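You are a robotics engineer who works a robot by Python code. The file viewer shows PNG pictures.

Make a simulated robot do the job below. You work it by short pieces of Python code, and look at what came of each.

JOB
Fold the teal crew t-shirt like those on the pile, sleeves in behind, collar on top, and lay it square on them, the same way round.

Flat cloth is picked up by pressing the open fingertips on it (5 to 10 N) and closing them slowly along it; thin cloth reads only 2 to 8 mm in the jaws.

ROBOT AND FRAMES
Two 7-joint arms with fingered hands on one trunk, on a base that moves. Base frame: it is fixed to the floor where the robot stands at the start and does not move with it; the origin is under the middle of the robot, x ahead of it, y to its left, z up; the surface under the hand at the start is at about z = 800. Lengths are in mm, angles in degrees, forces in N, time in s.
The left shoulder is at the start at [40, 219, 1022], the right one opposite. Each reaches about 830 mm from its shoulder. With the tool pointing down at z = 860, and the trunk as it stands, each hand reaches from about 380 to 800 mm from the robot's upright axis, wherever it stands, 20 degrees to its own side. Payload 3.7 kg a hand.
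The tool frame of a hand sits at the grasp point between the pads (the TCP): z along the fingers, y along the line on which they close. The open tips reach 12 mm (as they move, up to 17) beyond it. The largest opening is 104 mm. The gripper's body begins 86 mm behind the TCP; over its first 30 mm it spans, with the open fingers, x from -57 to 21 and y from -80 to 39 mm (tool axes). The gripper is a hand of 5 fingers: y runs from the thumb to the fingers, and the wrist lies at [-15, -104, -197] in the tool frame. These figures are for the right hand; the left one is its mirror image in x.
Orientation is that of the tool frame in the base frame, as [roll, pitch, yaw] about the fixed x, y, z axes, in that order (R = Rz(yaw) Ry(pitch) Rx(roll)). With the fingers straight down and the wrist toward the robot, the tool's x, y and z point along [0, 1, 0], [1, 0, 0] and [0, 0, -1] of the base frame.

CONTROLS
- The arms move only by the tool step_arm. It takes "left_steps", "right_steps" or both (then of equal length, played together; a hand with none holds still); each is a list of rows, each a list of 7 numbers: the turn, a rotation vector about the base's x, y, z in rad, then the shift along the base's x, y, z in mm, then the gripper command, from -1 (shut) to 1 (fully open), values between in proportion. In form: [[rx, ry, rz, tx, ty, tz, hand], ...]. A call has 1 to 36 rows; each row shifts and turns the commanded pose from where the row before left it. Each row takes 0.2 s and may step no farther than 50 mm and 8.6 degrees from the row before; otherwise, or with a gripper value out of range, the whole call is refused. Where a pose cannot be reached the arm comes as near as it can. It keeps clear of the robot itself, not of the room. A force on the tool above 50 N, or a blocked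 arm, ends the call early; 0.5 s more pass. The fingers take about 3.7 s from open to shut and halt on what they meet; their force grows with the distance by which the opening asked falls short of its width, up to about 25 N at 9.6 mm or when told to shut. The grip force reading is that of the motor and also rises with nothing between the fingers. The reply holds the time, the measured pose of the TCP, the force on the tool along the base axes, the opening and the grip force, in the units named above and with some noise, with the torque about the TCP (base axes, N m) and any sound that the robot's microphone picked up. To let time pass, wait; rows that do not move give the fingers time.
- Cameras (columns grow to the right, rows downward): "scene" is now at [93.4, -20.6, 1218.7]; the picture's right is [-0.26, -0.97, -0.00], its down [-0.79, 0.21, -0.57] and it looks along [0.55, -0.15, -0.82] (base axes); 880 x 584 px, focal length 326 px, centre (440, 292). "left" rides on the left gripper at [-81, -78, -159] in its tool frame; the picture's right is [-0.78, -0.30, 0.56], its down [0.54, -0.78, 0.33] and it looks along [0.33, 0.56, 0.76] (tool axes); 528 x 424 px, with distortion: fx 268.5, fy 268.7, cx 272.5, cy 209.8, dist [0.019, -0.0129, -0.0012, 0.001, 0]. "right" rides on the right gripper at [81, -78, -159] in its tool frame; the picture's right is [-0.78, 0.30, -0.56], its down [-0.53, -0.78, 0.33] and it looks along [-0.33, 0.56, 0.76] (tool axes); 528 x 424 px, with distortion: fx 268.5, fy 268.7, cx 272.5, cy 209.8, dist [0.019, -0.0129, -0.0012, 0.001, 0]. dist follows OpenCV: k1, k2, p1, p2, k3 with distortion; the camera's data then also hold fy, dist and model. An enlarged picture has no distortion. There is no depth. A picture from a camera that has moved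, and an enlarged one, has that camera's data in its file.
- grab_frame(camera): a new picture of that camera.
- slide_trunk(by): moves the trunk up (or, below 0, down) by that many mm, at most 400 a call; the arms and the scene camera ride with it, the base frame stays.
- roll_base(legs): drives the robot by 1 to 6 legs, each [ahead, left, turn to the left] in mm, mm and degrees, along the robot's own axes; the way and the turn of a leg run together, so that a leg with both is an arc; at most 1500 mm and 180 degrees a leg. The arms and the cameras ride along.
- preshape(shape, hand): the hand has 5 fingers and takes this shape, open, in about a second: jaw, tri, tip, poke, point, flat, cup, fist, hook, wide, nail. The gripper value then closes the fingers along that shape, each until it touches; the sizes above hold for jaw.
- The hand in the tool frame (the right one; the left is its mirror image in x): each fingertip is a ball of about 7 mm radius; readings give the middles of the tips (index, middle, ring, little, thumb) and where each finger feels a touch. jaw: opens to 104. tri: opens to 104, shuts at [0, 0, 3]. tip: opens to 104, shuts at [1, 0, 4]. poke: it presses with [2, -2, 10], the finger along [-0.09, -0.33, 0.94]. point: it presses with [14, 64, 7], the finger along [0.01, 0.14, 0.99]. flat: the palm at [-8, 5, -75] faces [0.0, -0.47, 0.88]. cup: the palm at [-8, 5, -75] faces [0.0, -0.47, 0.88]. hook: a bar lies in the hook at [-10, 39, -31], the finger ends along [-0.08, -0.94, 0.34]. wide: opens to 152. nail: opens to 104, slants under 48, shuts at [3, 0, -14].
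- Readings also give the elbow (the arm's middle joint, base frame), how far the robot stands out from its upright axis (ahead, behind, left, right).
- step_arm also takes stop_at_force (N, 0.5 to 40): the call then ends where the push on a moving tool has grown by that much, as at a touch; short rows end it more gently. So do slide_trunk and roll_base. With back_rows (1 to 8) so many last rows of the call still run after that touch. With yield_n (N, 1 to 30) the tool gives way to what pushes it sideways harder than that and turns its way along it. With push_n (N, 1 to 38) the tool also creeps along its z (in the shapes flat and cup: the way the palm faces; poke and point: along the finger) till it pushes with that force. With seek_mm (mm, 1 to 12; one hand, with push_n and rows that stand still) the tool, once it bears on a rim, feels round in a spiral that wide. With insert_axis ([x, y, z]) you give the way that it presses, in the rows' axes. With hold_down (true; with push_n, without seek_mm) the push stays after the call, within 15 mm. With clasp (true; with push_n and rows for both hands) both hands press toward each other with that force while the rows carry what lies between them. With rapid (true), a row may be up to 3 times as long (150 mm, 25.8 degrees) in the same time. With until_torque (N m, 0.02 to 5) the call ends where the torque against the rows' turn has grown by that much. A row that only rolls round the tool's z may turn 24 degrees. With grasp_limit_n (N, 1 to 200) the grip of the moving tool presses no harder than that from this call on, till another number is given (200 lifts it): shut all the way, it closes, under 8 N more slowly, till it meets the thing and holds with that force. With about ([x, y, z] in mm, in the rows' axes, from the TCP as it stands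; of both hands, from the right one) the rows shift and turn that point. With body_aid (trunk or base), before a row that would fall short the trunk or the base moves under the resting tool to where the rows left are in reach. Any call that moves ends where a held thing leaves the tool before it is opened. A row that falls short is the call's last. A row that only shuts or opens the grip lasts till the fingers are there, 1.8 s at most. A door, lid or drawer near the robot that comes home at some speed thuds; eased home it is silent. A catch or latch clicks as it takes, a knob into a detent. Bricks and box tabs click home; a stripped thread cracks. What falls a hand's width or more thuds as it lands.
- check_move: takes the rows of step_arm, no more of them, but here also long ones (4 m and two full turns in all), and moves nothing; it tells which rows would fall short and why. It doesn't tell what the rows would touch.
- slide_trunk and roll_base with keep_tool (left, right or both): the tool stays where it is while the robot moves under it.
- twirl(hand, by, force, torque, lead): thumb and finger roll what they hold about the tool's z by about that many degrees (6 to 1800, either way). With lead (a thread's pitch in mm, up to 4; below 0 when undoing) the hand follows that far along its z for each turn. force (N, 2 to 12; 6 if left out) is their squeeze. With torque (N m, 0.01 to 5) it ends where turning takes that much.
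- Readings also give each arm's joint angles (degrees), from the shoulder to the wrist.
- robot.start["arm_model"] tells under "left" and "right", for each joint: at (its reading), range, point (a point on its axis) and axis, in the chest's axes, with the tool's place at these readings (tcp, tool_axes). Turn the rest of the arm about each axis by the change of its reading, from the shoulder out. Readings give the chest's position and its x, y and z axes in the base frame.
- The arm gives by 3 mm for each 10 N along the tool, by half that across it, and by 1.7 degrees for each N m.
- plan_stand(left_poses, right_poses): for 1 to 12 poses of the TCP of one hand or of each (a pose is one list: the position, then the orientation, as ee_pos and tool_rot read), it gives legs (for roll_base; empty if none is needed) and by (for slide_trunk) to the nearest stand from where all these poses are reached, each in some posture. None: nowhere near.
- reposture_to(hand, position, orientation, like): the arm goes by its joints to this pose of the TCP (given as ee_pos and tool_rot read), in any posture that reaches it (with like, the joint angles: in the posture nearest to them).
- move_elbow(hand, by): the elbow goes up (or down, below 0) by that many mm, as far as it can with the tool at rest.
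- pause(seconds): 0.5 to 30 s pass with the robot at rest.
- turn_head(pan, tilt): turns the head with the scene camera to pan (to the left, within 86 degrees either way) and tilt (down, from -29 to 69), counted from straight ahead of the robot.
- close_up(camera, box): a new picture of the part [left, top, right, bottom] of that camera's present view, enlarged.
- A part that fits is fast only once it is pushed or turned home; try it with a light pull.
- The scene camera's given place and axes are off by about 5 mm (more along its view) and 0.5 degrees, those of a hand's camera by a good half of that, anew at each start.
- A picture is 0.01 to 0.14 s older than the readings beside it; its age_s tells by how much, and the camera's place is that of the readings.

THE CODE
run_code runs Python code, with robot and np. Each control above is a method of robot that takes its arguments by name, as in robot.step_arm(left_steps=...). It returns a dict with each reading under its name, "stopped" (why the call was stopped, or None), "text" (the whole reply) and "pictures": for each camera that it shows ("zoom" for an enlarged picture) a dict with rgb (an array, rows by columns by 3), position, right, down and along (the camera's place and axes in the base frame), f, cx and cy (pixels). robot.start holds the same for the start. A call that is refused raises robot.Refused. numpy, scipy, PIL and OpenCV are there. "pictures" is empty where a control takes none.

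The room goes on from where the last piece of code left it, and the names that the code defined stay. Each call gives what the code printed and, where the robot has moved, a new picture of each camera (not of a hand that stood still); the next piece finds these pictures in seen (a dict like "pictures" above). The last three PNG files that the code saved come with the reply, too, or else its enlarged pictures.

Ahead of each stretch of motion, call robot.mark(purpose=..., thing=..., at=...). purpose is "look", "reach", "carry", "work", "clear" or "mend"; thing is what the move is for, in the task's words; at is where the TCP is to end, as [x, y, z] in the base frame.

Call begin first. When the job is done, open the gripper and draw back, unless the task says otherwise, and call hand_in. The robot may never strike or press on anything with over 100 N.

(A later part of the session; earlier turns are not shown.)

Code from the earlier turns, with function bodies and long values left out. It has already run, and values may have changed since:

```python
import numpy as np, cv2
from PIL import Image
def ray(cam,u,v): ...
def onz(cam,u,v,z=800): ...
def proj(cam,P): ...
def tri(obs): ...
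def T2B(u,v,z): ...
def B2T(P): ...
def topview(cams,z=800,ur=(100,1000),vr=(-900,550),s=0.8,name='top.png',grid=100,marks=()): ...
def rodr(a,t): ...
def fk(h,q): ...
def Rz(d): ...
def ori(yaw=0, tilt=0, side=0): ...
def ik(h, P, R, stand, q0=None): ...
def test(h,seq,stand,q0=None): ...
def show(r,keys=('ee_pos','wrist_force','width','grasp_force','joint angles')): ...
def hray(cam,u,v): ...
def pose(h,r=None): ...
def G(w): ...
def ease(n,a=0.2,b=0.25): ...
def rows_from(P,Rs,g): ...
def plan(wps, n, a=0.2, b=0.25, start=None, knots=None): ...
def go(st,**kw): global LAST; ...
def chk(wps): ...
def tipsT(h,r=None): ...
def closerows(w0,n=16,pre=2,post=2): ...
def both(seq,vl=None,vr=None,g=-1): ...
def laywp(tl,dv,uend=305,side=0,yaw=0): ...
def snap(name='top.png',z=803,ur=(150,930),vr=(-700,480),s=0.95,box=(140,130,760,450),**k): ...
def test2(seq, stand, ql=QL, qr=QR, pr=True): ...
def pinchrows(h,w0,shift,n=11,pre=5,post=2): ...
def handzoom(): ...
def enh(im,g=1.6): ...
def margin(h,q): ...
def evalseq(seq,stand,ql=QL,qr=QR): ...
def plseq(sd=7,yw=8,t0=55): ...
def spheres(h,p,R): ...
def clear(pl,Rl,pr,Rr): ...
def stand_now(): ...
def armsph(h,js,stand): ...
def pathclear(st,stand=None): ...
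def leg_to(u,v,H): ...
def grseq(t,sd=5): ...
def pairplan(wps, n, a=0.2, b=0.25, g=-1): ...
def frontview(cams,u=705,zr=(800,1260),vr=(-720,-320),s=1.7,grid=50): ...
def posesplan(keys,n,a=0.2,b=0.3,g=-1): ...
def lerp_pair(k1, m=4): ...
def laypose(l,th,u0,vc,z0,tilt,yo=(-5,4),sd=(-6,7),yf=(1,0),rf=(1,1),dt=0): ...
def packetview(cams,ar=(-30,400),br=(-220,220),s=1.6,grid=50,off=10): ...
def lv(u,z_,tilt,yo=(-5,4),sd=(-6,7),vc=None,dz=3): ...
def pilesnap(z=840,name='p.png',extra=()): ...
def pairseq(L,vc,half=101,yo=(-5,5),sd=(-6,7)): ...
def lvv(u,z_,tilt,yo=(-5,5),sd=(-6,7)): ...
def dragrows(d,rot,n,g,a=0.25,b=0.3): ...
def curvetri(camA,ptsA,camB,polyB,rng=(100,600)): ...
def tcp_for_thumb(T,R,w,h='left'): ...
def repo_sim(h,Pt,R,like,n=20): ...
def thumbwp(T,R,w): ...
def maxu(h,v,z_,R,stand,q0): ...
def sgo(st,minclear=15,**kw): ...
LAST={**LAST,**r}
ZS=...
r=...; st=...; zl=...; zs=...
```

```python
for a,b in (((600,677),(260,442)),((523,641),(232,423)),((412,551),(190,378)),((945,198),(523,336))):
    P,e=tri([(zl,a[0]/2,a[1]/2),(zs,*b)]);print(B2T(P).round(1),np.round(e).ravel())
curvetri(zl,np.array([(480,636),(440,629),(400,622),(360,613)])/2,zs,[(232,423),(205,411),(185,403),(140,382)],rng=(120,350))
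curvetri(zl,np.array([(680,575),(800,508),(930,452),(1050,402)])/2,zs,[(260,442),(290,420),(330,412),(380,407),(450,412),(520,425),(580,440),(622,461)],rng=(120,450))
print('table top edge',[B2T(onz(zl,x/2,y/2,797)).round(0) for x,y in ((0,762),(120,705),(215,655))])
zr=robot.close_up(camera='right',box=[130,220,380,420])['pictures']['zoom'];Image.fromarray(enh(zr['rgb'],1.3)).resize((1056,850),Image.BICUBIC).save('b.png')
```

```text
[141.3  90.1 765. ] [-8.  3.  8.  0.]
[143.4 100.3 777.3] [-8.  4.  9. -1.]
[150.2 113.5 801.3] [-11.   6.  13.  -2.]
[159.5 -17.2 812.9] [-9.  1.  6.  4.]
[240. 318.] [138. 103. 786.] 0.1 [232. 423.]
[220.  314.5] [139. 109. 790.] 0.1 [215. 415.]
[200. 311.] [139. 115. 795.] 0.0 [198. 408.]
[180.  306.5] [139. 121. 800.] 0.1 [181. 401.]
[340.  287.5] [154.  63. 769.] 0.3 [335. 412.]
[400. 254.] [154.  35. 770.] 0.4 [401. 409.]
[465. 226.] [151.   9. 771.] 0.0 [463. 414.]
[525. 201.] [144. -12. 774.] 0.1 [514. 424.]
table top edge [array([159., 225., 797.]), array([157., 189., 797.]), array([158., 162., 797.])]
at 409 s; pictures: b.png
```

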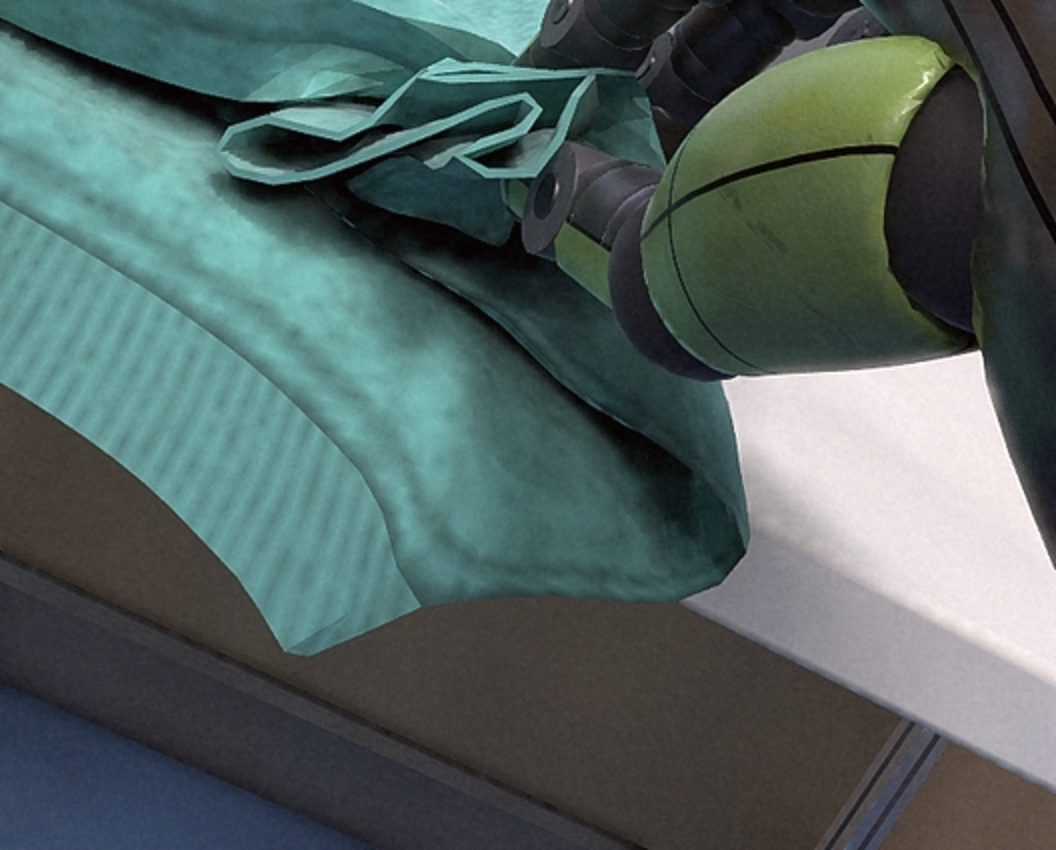

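```python
Rl=ori(-9,62,-4)
wl=[thumbwp((116,110,792),ori(-10,57,-4),76),thumbwp((122,105,762),Rl,90),thumbwp((147,104,761),Rl,90)]
print(np.round([w[:3] for w in wl]))
st=plan({'left':wl},10,0.2,0.3)
r=sgo(st,minclear=12)
if r:
    print(np.round(tipsT('left')))
    zl=robot.close_up(camera='left',box=[190,170,490,420])['pictures']['zoom'];Image.fromarray(enh(zl['rgb'],1.3)).resize((1056,850),Image.BICUBIC).save('a.png')
```

```text
[[139. 109. 832.]
 [145. 105. 810.]
 [170. 104. 809.]]
clear 36
stopped: None clock 411.4
left T [170.3 103.6 809. ] y [ 0.47 -0.01  0.88] z [ 0.87 -0.17 -0.47] F [0.4 0.  0.1] w 91.1 g 0.0 q [ 29.  40. -85. 113. -71. -72. 110.]
right T [174.3 -67.  836.1] y [0.62 0.05 0.79] z [ 0.77  0.18 -0.61] F [ 0.5 -0.6  0.1] w 0.9 g 10.8 q [ 22.  42. -68. 124. -52. -61.  91.]
base [-285.    18.4] 0.1 chest z 1108.1 out [500.0, 380.0, 470.0, 490.0]
[[197.  95. 853.]
 [200. 114. 852.]
 [199. 129. 853.]
 [187. 149. 861.]
 [147. 104. 760.]]
at 412 s; pictures: scene, left, a.png
```

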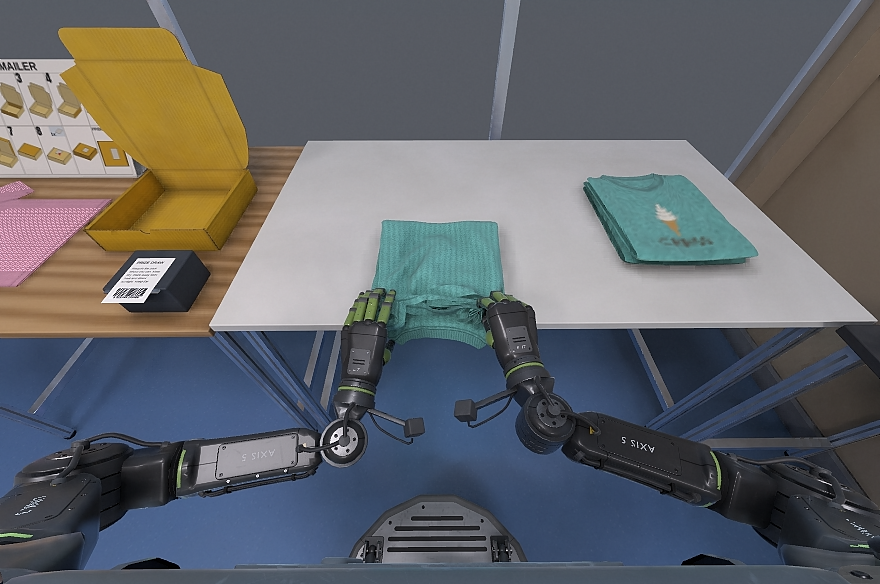

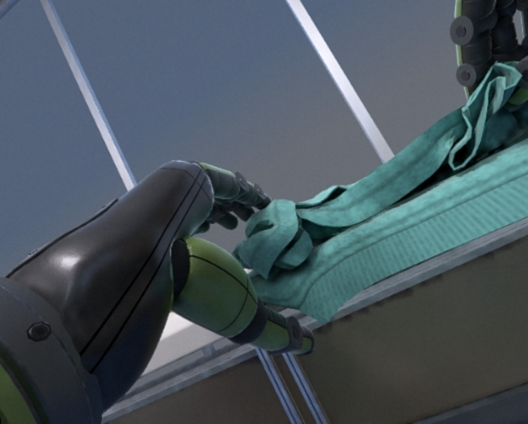

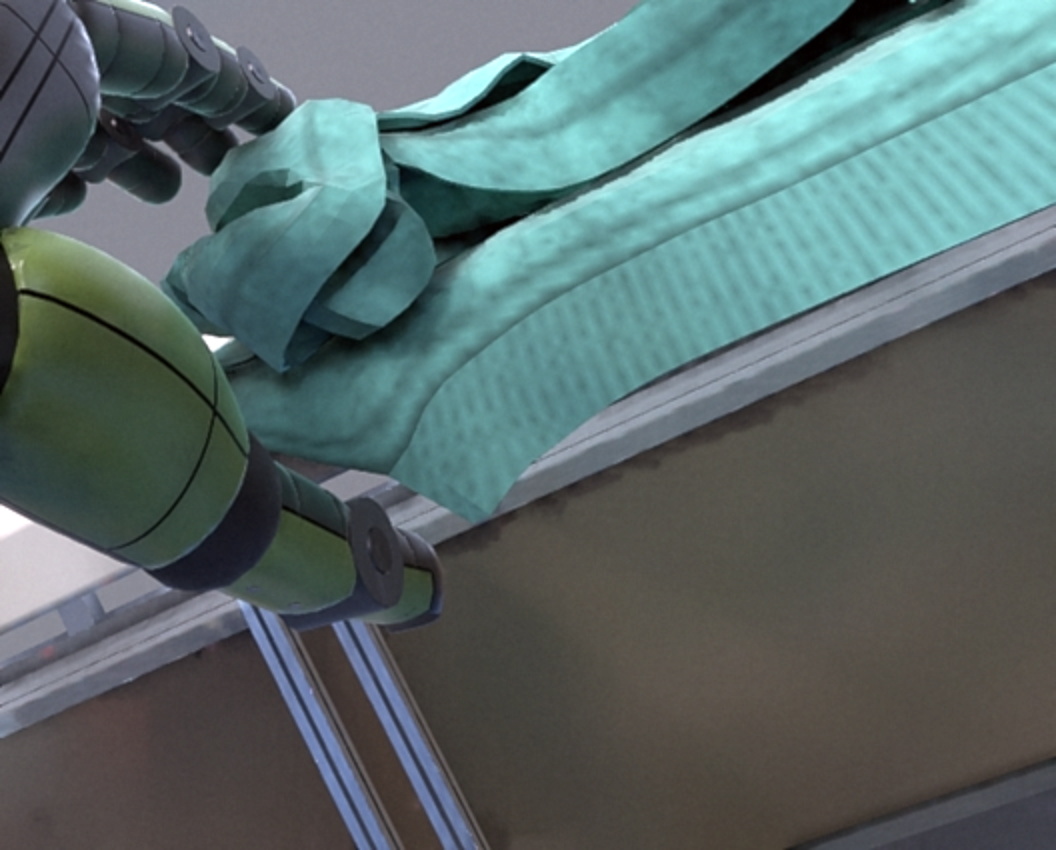

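```python
def onu(cam,x,y,u):
    o,d=ray(cam,x,y);o=B2T(o);d=B2T(d)-B2T(np.zeros(3));return o+d*(u-o[0])/d[0]
z2=robot.close_up(camera='left',box=[120,290,240,386])['pictures']['zoom'];Image.fromarray(enh(z2['rgb'],1.2)).resize((1056,850),Image.BICUBIC).save('b.png')
print(B2T(zl['position']).round())
for a,b in (((478,523),(260,442)),((390,475),(232,423))):
    P,e=tri([(zl,a[0]/2,a[1]/2),(zs,*b)]);print(B2T(P).round(1),np.round(e).ravel())
```

```text
[-17.  52. 820.]
[141.8  90.4 765.4] [-8.  4.  7. -1.]
[143.5 100.9 778.2] [-8.  4.  7. -2.]
at 412 s; pictures: b.png
```

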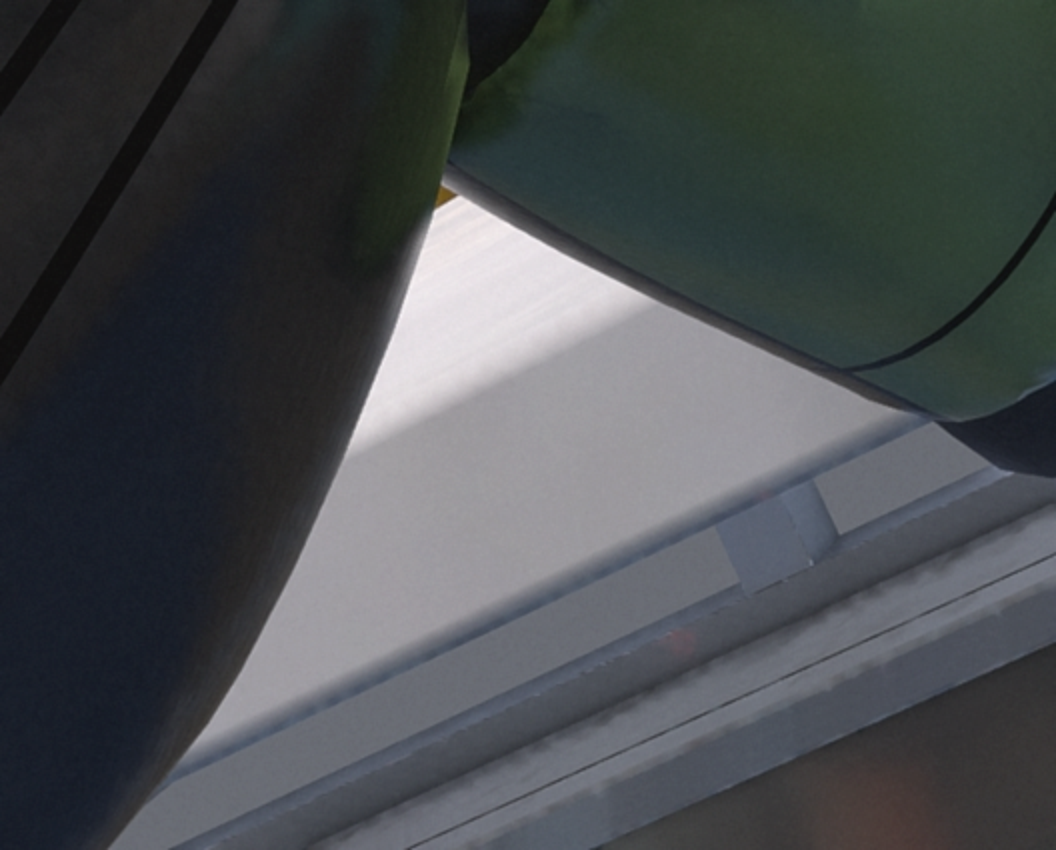

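```python
for u in (160,168):
    print(u,[onu(z2,x/2,y/2,u).round(1) for x,y in ((360,452),(500,378),(640,306),(200,765),(560,595),(900,432))])
```

```text
160 [array([160. , 207.6, 795.8]), array([160. , 192.5, 796.1]), array([160. , 177.9, 796.3]), array([160. , 234.7, 778.3]), array([160. , 195.9, 778.3]), array([160. , 161.6, 778.4])]
168 [array([168. , 214.6, 794.7]), array([168. , 198.8, 795. ]), array([168. , 183.6, 795.2]), array([168. , 242.9, 776.4]), array([168. , 202.3, 776.4]), array([168. , 166.6, 776.5])]
at 412 s; pictures: none, as the robot has not moved
```

```python
wl=[thumbwp((149,104,778),ori(-9,61,-4),88),thumbwp((149.5,105,800),ori(-9,57,-4),82),thumbwp((155,108,811),ori(-9,53,-4),76),thumbwp((170,114,812),ori(-9,51,-4),70),thumbwp((192,119,812),ori(-9,50,-4),66)]
st=plan({'left':wl},14,0.1,0.15)
r=sgo(st,minclear=12,stop_at_force=7)
if r:
    print(np.round(tipsT('left')))
    zl=robot.close_up(camera='left',box=[170,150,470,400])['pictures']['zoom'];Image.fromarray(enh(zl['rgb'],1.3)).resize((1056,850),Image.BICUBIC).save('a.png')
    zs=robot.close_up(camera='scene',box=[335,205,545,365])['pictures']['zoom'];Image.fromarray(enh(zs['rgb'],1.3)).save('z.png')
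```

```text
clear 20
stopped: None clock 415.6
left T [217.2 117.1 844.6] y [ 0.65 -0.05  0.76] z [ 0.75 -0.16 -0.64] F [ 0.1 -0.2  0.2] w 66.5 g 0.0 q [ 39.  44. -78. 121. -42. -65.  96.]
right T [174.4 -66.9 836.1] y [0.62 0.05 0.79] z [ 0.77  0.18 -0.62] F [ 0.5 -0.7  0.1] w 0.9 g 10.6 q [ 22.  42. -68. 124. -52. -61.  91.]
base [-285.    18.4] 0.1 chest z 1108.0 out [540.0, 380.0, 490.0, 490.0]
[[246. 109. 873.]
 [247. 125. 872.]
 [247. 143. 873.]
 [242. 160. 882.]
 [193. 119. 812.]]
at 416 s; pictures: scene, left, a.png, z.png
```

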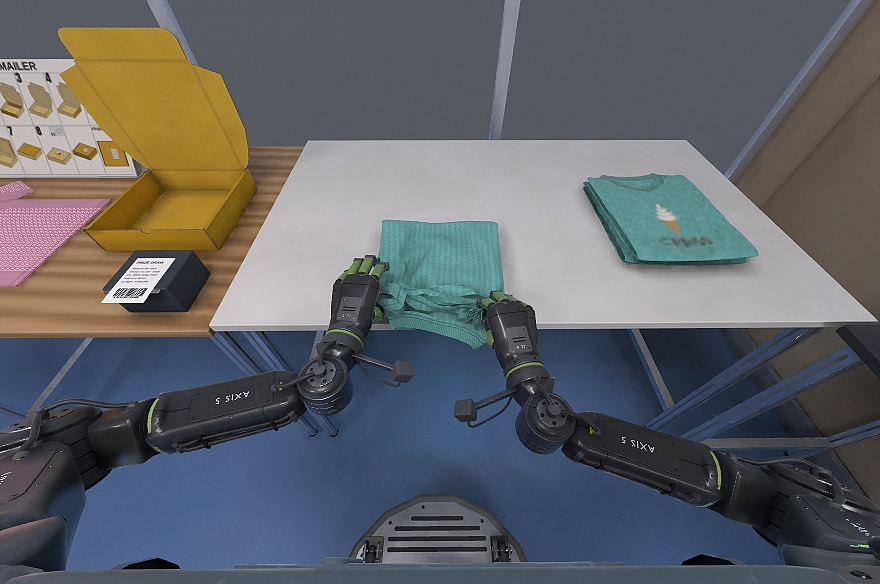

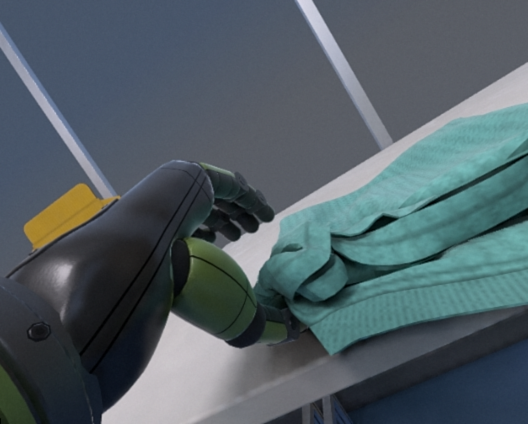

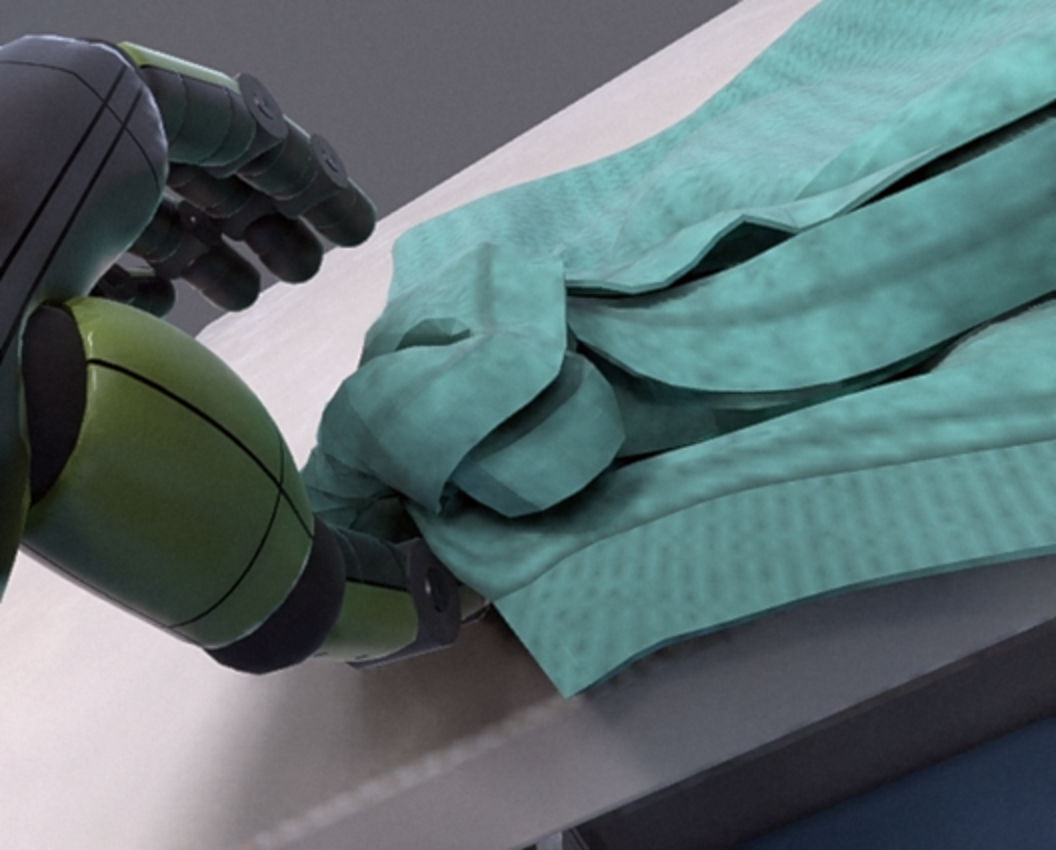

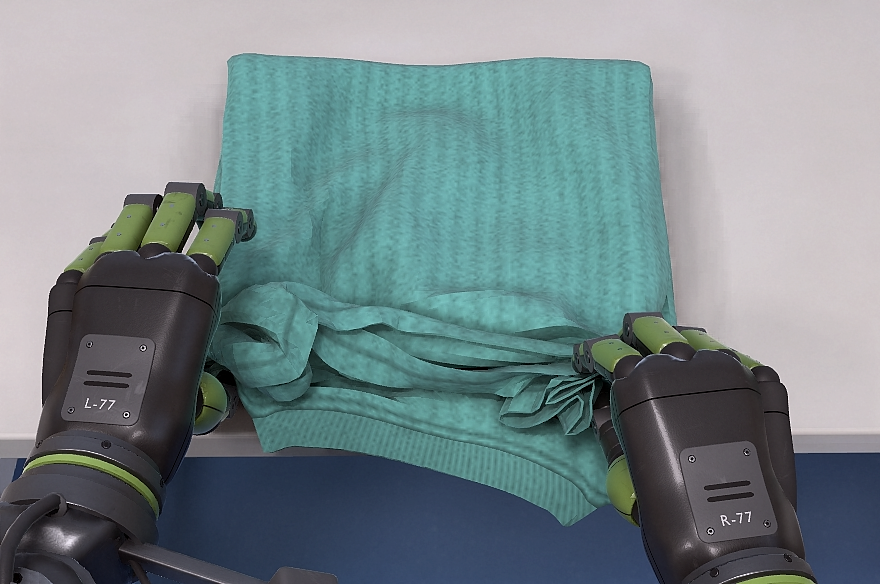

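```python
wl=[thumbwp((188,118,821),ori(-9,57,-4),44),thumbwp((180,117,828),ori(-10,63,-4),20),thumbwp((176,116,830),ori(-11,64,-4),0)]
st=plan({'left':wl},12,0.0,0.1,knots=np.array([0,0.36,0.72,1.0]));st['left_steps']+=[[0,0,0,0,0,0,-1]]*2
robot.mark(purpose='mend',thing='teal crew t-shirt (left shoulder edge, draw it flat)',at=[float(x) for x in T2B(148,114,832)])
r=sgo(st,minclear=12)
if r and not r['stopped']:
    r=sgo(plan({'left':[(146,113,830,ori(-14,62,-4),-1)]},5,0.3,0.3),minclear=12)
zl=robot.close_up(camera='left',box=[170,150,470,400])['pictures']['zoom'];Image.fromarray(enh(zl['rgb'],1.3)).resize((1056,850),Image.BICUBIC).save('a.png')
zs=robot.close_up(camera='scene',box=[335,205,545,365])['pictures']['zoom'];Image.fromarray(enh(zs['rgb'],1.3)).save('z.png')
```

```text
clear 37
stopped: None clock 419.2
left T [177.  116.9 837.7] y [ 0.44 -0.02  0.9 ] z [ 0.88 -0.2  -0.44] F [ 0.5 -0.2  0.1] w 0.0 g 25.6 q [ 30.  44. -82. 118. -70. -69. 110.]
right T [174.3 -66.9 836.2] y [0.62 0.05 0.79] z [ 0.77  0.18 -0.62] F [ 0.4 -0.7  0. ] w 0.7 g 11.3 q [ 22.  42. -68. 124. -52. -61.  91.]
base [-285.    18.4] 0.1 chest z 1107.7 out [480.0, 380.0, 490.0, 490.0]
clear 46
stopped: None clock 421.2
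left T [146.6 113.2 830.3] y [ 0.46 -0.05  0.88] z [ 0.85 -0.25 -0.46] F [ 0.9 -0.1  0. ] w 0.0 g 24.8 q [ 28.  47. -84. 121. -73. -68. 111.]
right T [174.1 -66.9 836.2] y [0.62 0.05 0.79] z [ 0.77  0.18 -0.61] F [ 0.4 -0.6  0. ] w 0.7 g 11.5 q [ 22.  42. -68. 124. -52. -61.  91.]
base [-285.    18.4] 0.1 chest z 1107.7 out [480.0, 380.0, 500.0, 490.0]
at 422 s; pictures: scene, left, a.png, z.png
```

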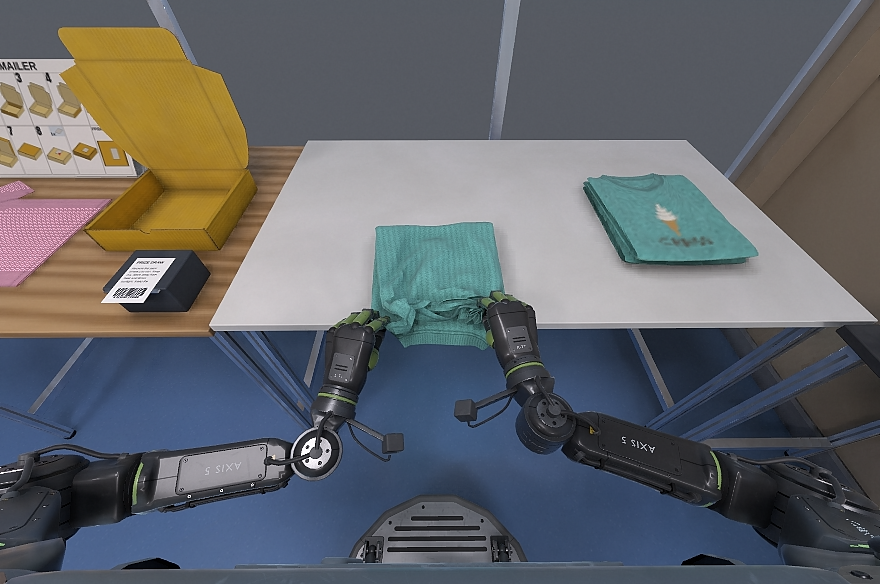

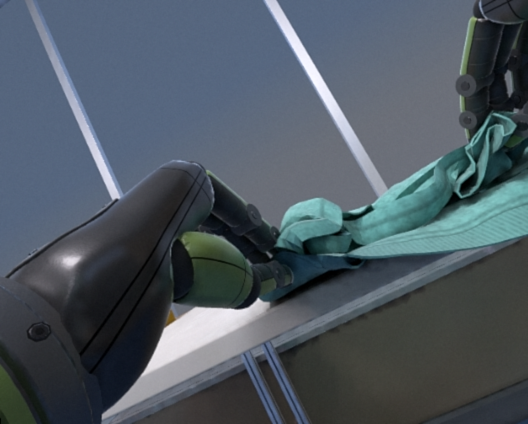

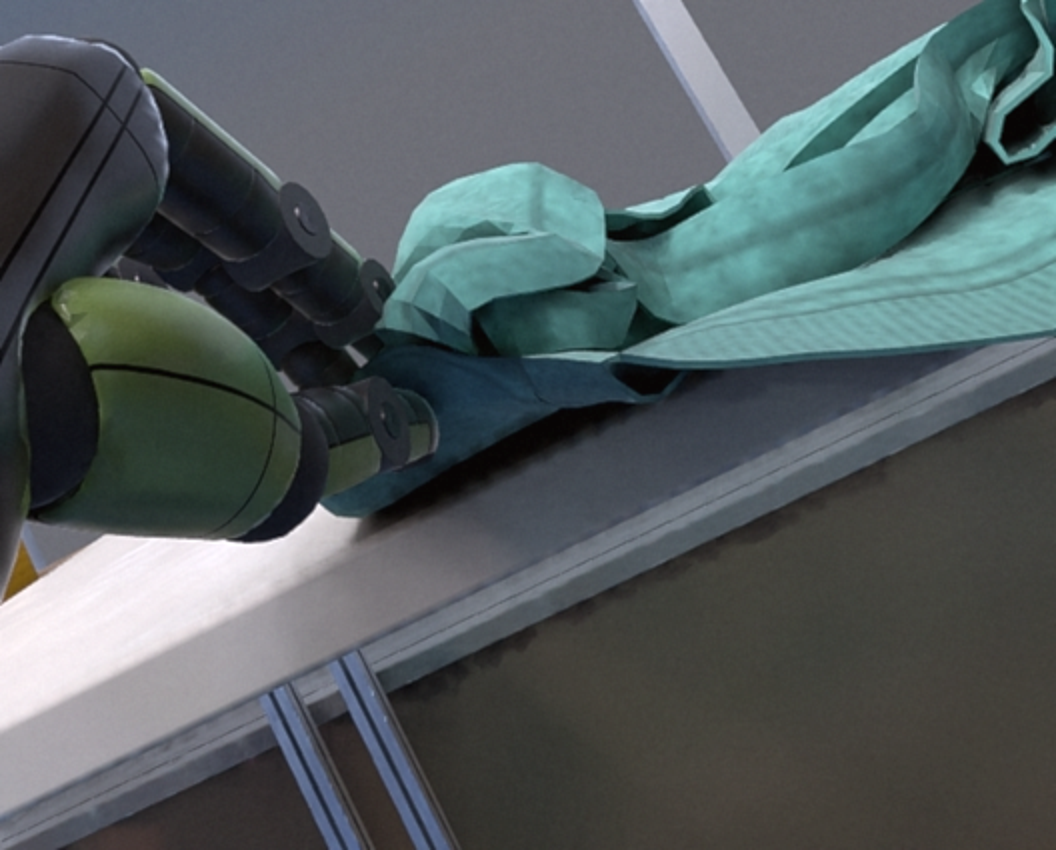

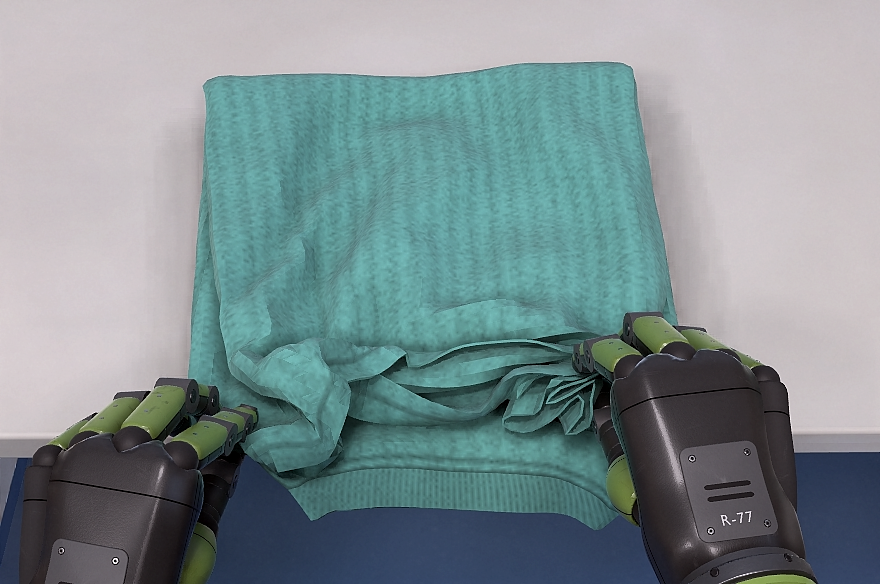

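```python
T0=tipsT('right')[4];print(np.round(T0));Rr=ori(10,52,4);Re=ori(22,60,3)
wr=[thumbwp((T0[0]-3,T0[1]-1,T0[2]-1),Rr,28),thumbwp((T0[0]-22,T0[1]-4,T0[2]-1),Rr,48),thumbwp((118,-66,818),Rr,62),thumbwp((100,-30,790),ori(17,57,3),80),thumbwp((108,8,762),Re,90),thumbwp((140,16,760),Re,90)]
pl=B2T(pose('left')[0]);Rl=ori(-24,62,-4)
wl=[(*pl,ori(-14,62,-4),-1),(*pl,ori(-16,62,-4),-1),(*pl,ori(-20,62,-4),-1),(*pl,Rl,-1),(*pl,Rl,-1),(*pl,Rl,-1)]
st=plan({'right':wr,'left':wl},22,0.0,0.15,knots=np.array([0,0.22,0.36,0.52,0.68,0.85,1.0]))
print([c[0] for c in pathclear(st)])
robot.mark(purpose='reach',thing='teal crew t-shirt (all layers at the right shoulder)',at=[float(x) for x in T2B(192,-72,822)])
r=sgo(st,minclear=12)
if r:
    print(np.round(tipsT('right')))
    zr=robot.close_up(camera='right',box=[60,130,400,410])['pictures']['zoom'];Image.fromarray(enh(zr['rgb'],1.3)).resize((1056,850),Image.BICUBIC).save('a.png')
```

```text
[173. -65. 835.]
[59, 61, 62, 63, 66, 69, 71, 73, 73, 73, 74, 72, 66, 61, 52, 44, 40, 36, 33, 32, 32, 33]
clear 32
stopped: None clock 426.4
left T [146.5 113.2 830. ] y [ 0.46 -0.13  0.88] z [ 0.79 -0.39 -0.47] F [ 0.6 -0.   0.2] w 0.0 g 25.1 q [ 32.  53. -86. 120. -76. -58. 121.]
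right T [164.5  23.6 806.7] y [0.48 0.14 0.86] z [ 0.79  0.35 -0.5 ] F [-0.  -0.7  0.4] w 89.7 g 0.1 q [ 22.  31. -74. 110. -72. -52. 103.]
base [-285.    18.4] 0.1 chest z 1108.8 out [500.0, 380.0, 520.0, 440.0]
[[191.  38. 851.]
 [197.  21. 848.]
 [201.   6. 851.]
 [193. -15. 858.]
 [142.  17. 759.]]
at 426 s; pictures: scene, right, left, a.png
```

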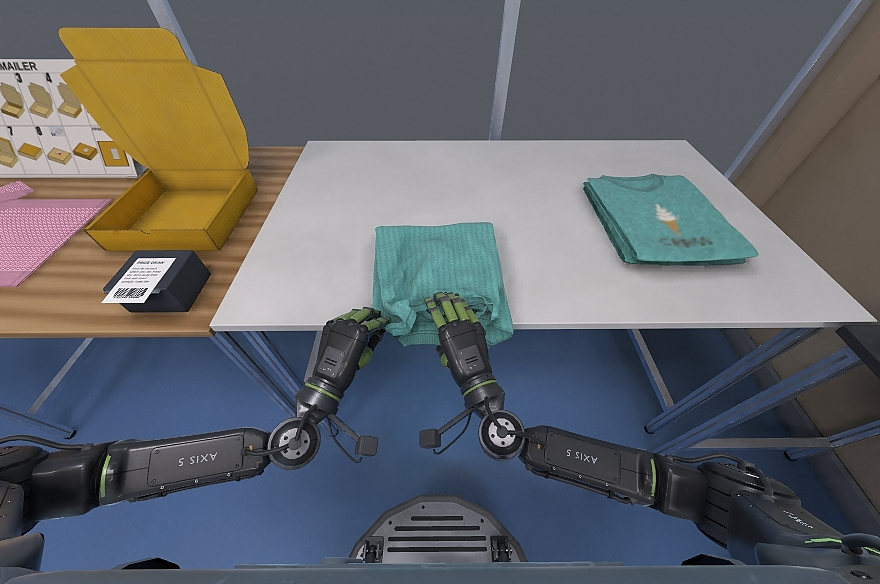

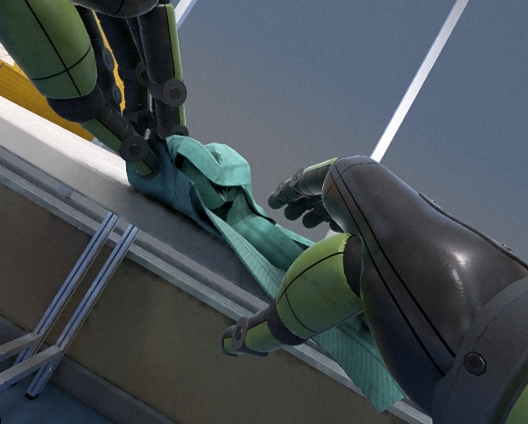

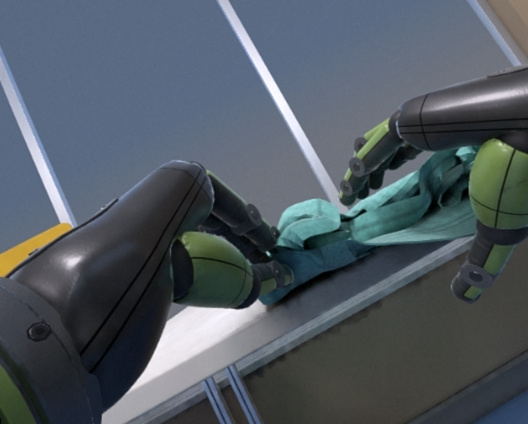

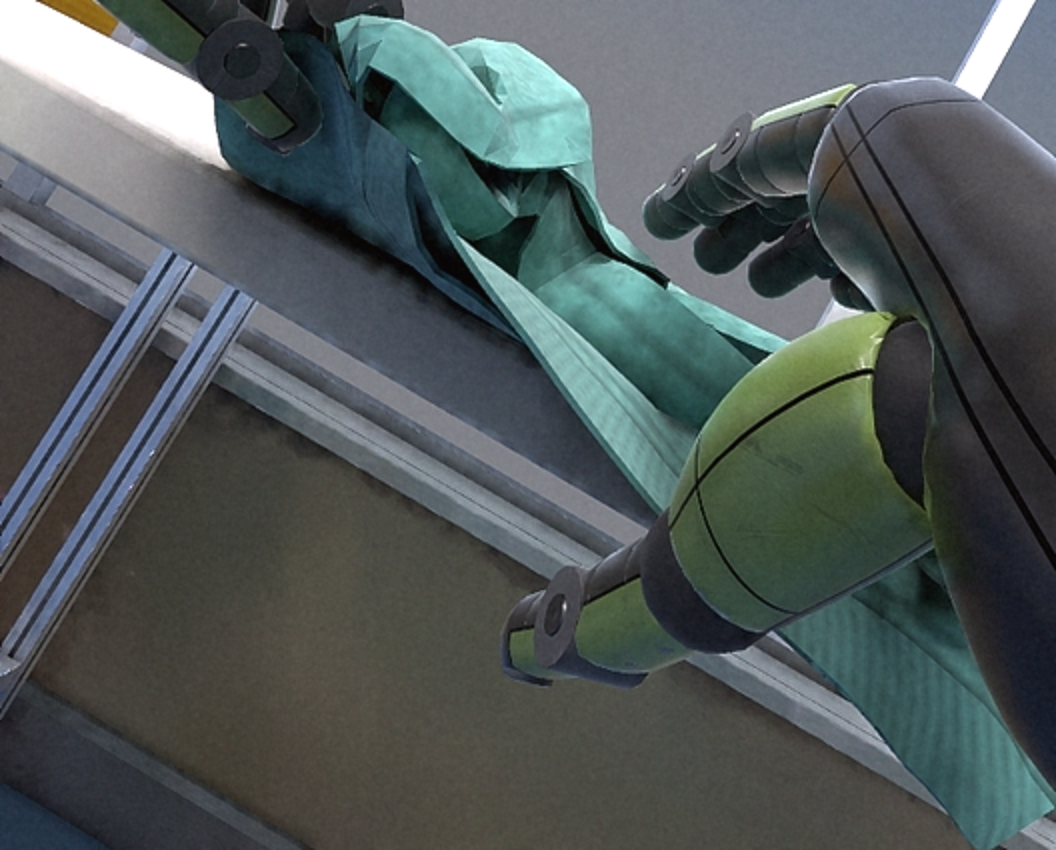

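```python
S,ZS=snap(box=(350,205,540,365),ur=(80,500),vr=(-180,220),s=2.2,grid=20,z=818)
Image.fromarray(enh(ZS['rgb'],1.3)).save('z.png')
print(np.round(tipsT('left')))
zl=robot.close_up(camera='left',box=[220,120,520,340])['pictures']['zoom'];Image.fromarray(enh(zl['rgb'],1.3)).resize((1056,850),Image.BICUBIC).save('a.png')
```

```text
[[150. 104. 834.]
 [157. 120. 832.]
 [158. 138. 827.]
 [156. 157. 834.]
 [146. 112. 819.]]
at 426 s; pictures: top.png, z.png, a.png
```

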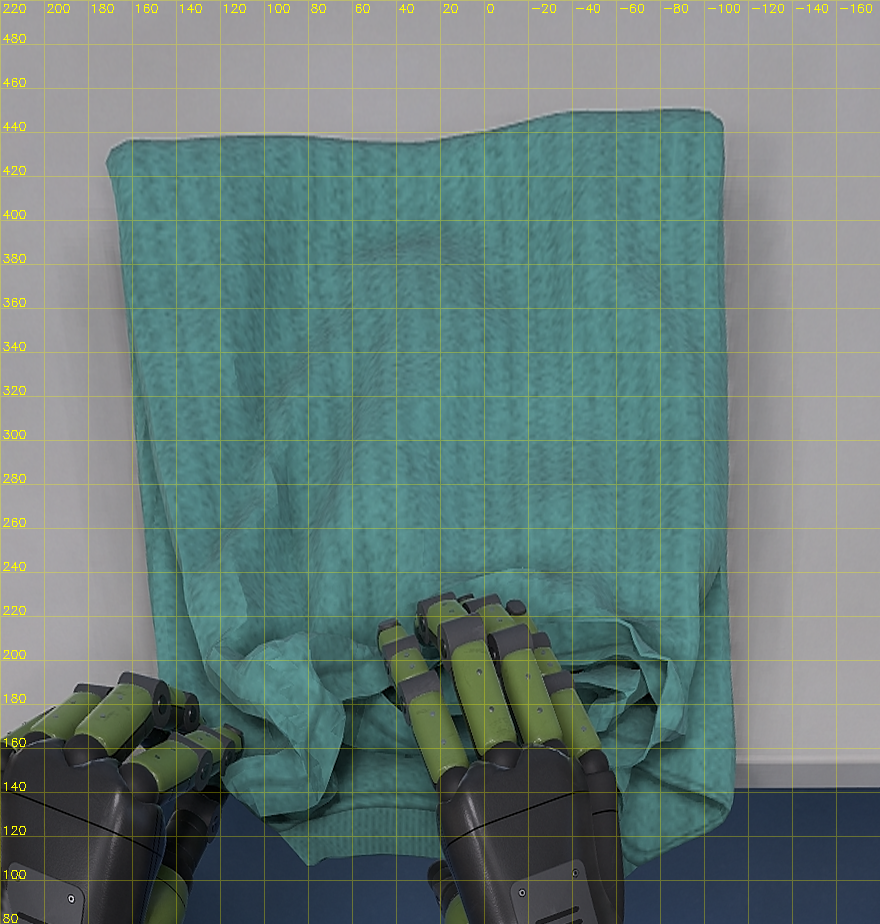

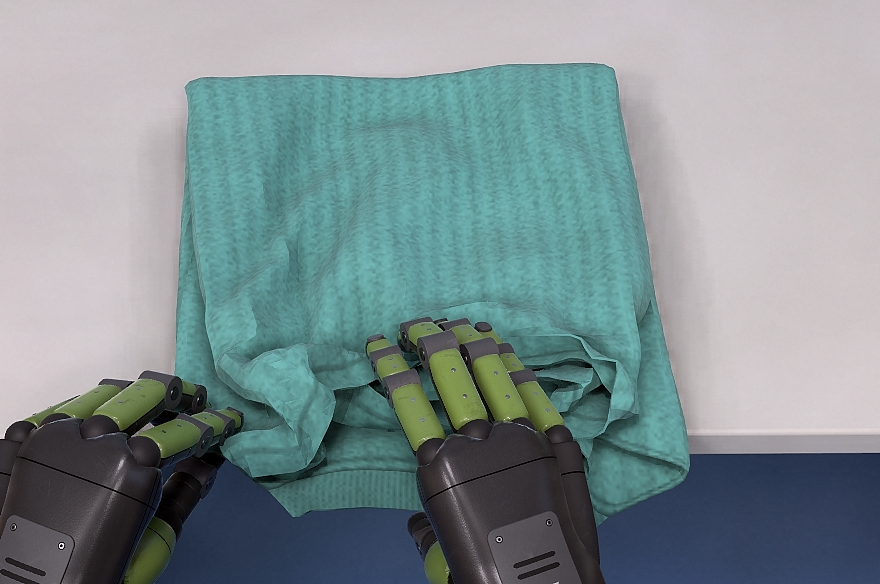

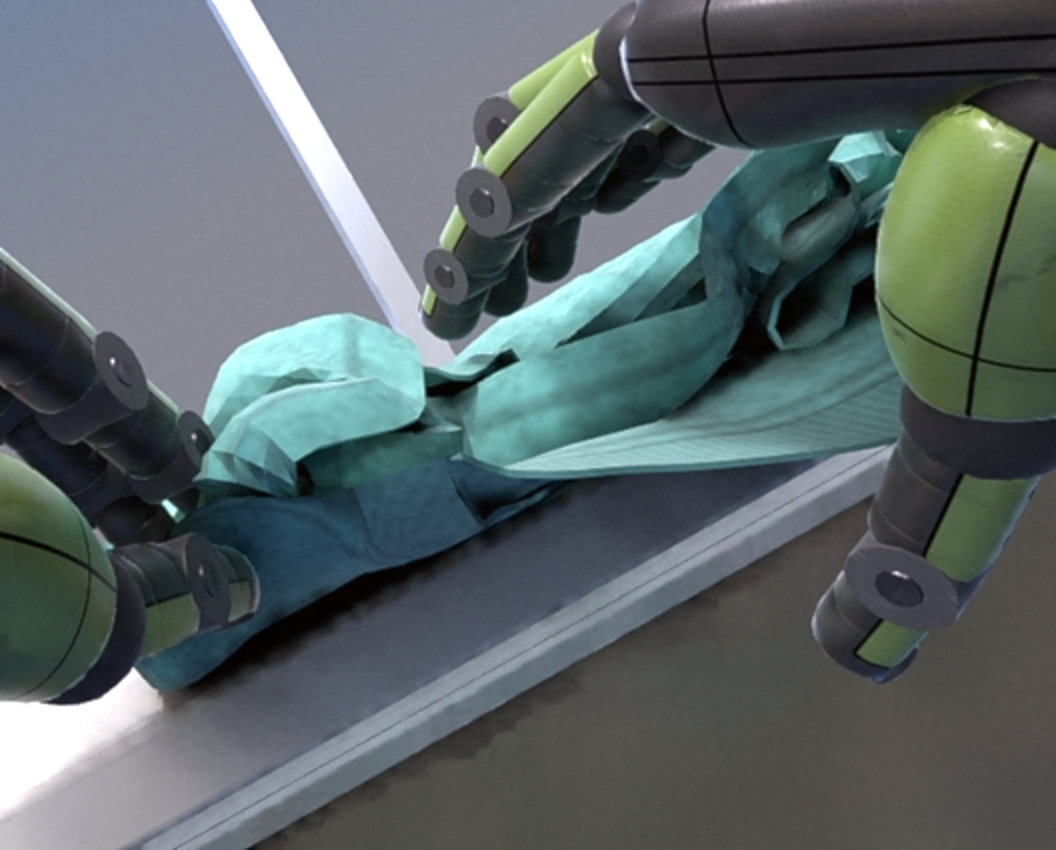

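```python
from PIL import Image
P={}
for c in ['scene','left','right']:
    r=robot.grab_frame(camera=c)
    P[c]=r['pictures'][c]
    im=Image.fromarray(P[c]['rgb'])
    if c!='scene': im=im.resize((im.width*2,im.height*2),Image.LANCZOS)
    im.save(c+'_now.png')
print(r['text'])
```

```text
taken
at 426 s; pictures: scene_now.png, left_now.png, right_now.png
```

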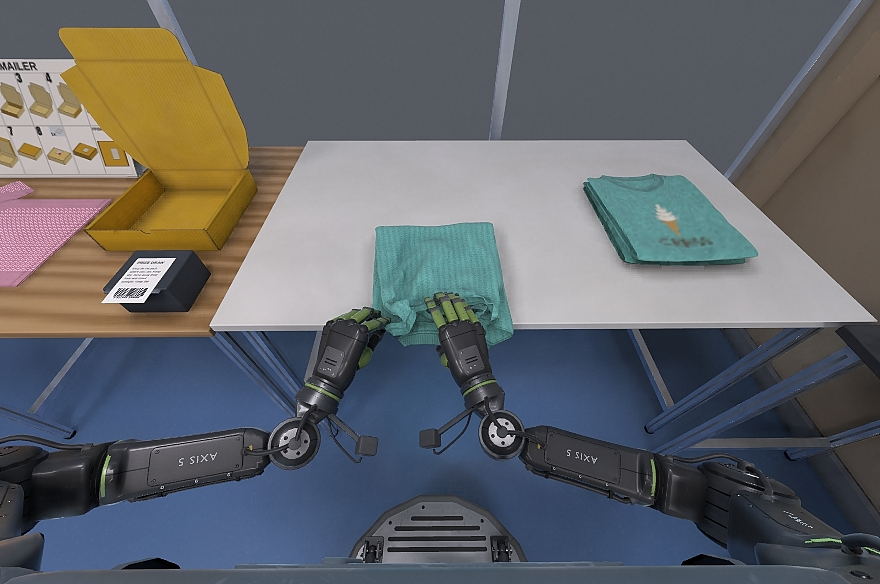

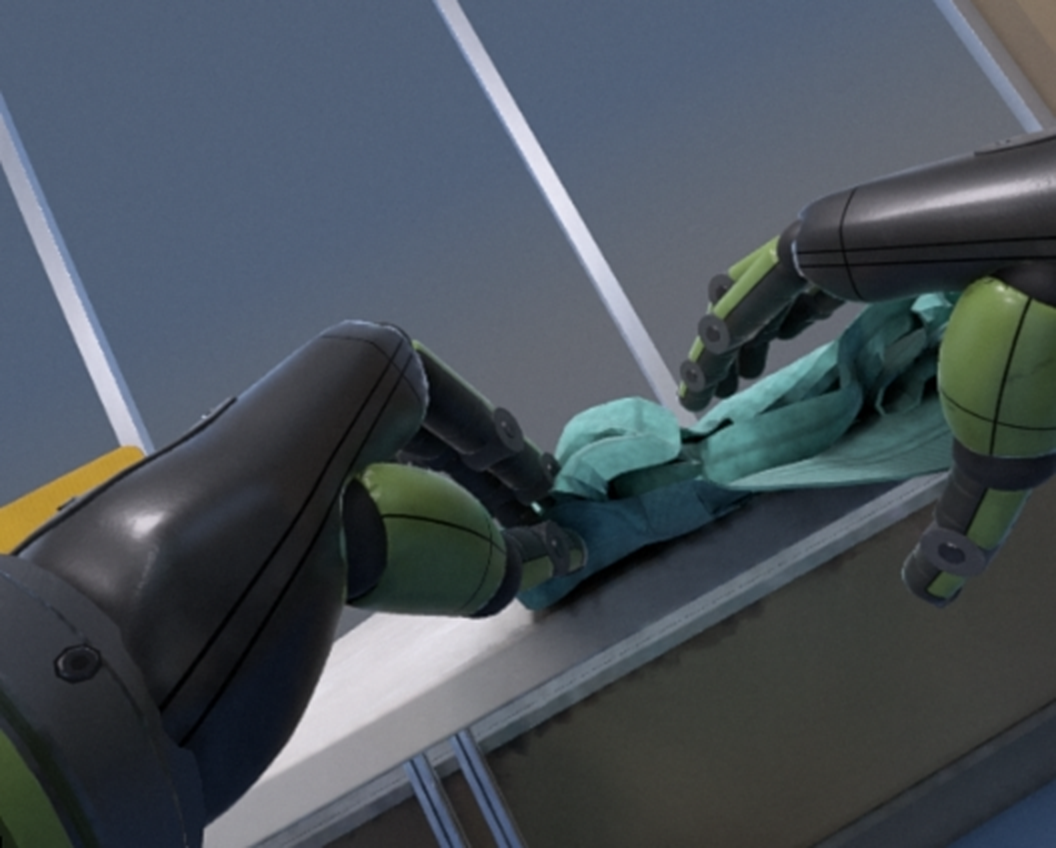

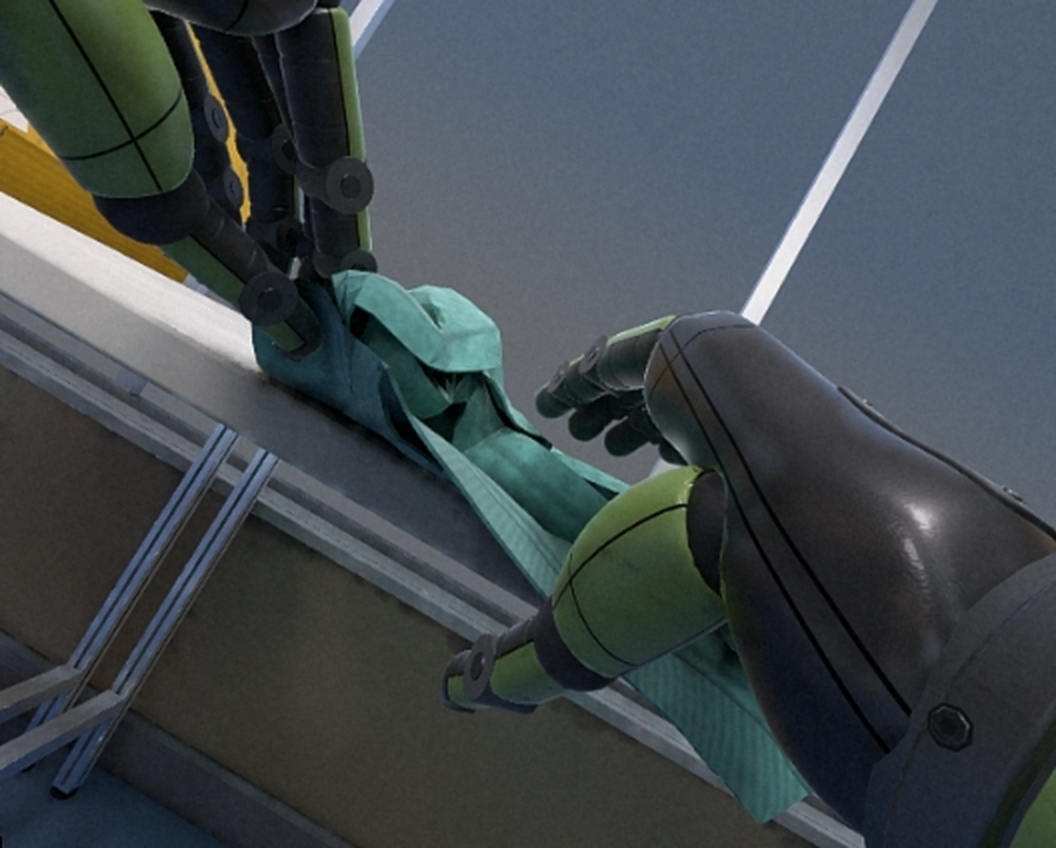

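```python
show(LAST)
for h in ('left','right'): print(h,[t.round(0) for t in tipsT(h)])
z=robot.close_up(camera='scene',box=[320,205,540,375])['pictures']['zoom'];Image.fromarray(z['rgb']).save('a.png')
z2=robot.close_up(camera='left',box=[230,110,528,330])['pictures']['zoom'];Image.fromarray(z2['rgb']).save('b.png')
z3=robot.close_up(camera='scene',box=[570,160,780,285])['pictures']['zoom'];Image.fromarray(z3['rgb']).save('c.png')
```

```text
stopped: None clock 426.4
left T [146.5 113.2 830. ] y [ 0.46 -0.13  0.88] z [ 0.79 -0.39 -0.47] F [ 0.6 -0.   0.2] w 0.0 g 25.1 q [ 32.  53. -86. 120. -76. -58. 121.]
right T [164.5  23.6 806.7] y [0.48 0.14 0.86] z [ 0.79  0.35 -0.5 ] F [-0.  -0.7  0.4] w 89.7 g 0.1 q [ 22.  31. -74. 110. -72. -52. 103.]
base [-285.    18.4] 0.1 chest z 1108.8 out [500.0, 380.0, 520.0, 440.0]
left [array([150., 104., 834.]), array([157., 120., 832.]), array([158., 138., 827.]), array([156., 157., 834.]), array([146., 112., 819.])]
right [array([191.,  38., 851.]), array([197.,  21., 848.]), array([201.,   6., 851.]), array([193., -15., 858.]), array([142.,  17., 759.])]
at 426 s; pictures: a.png, b.png, c.png
```

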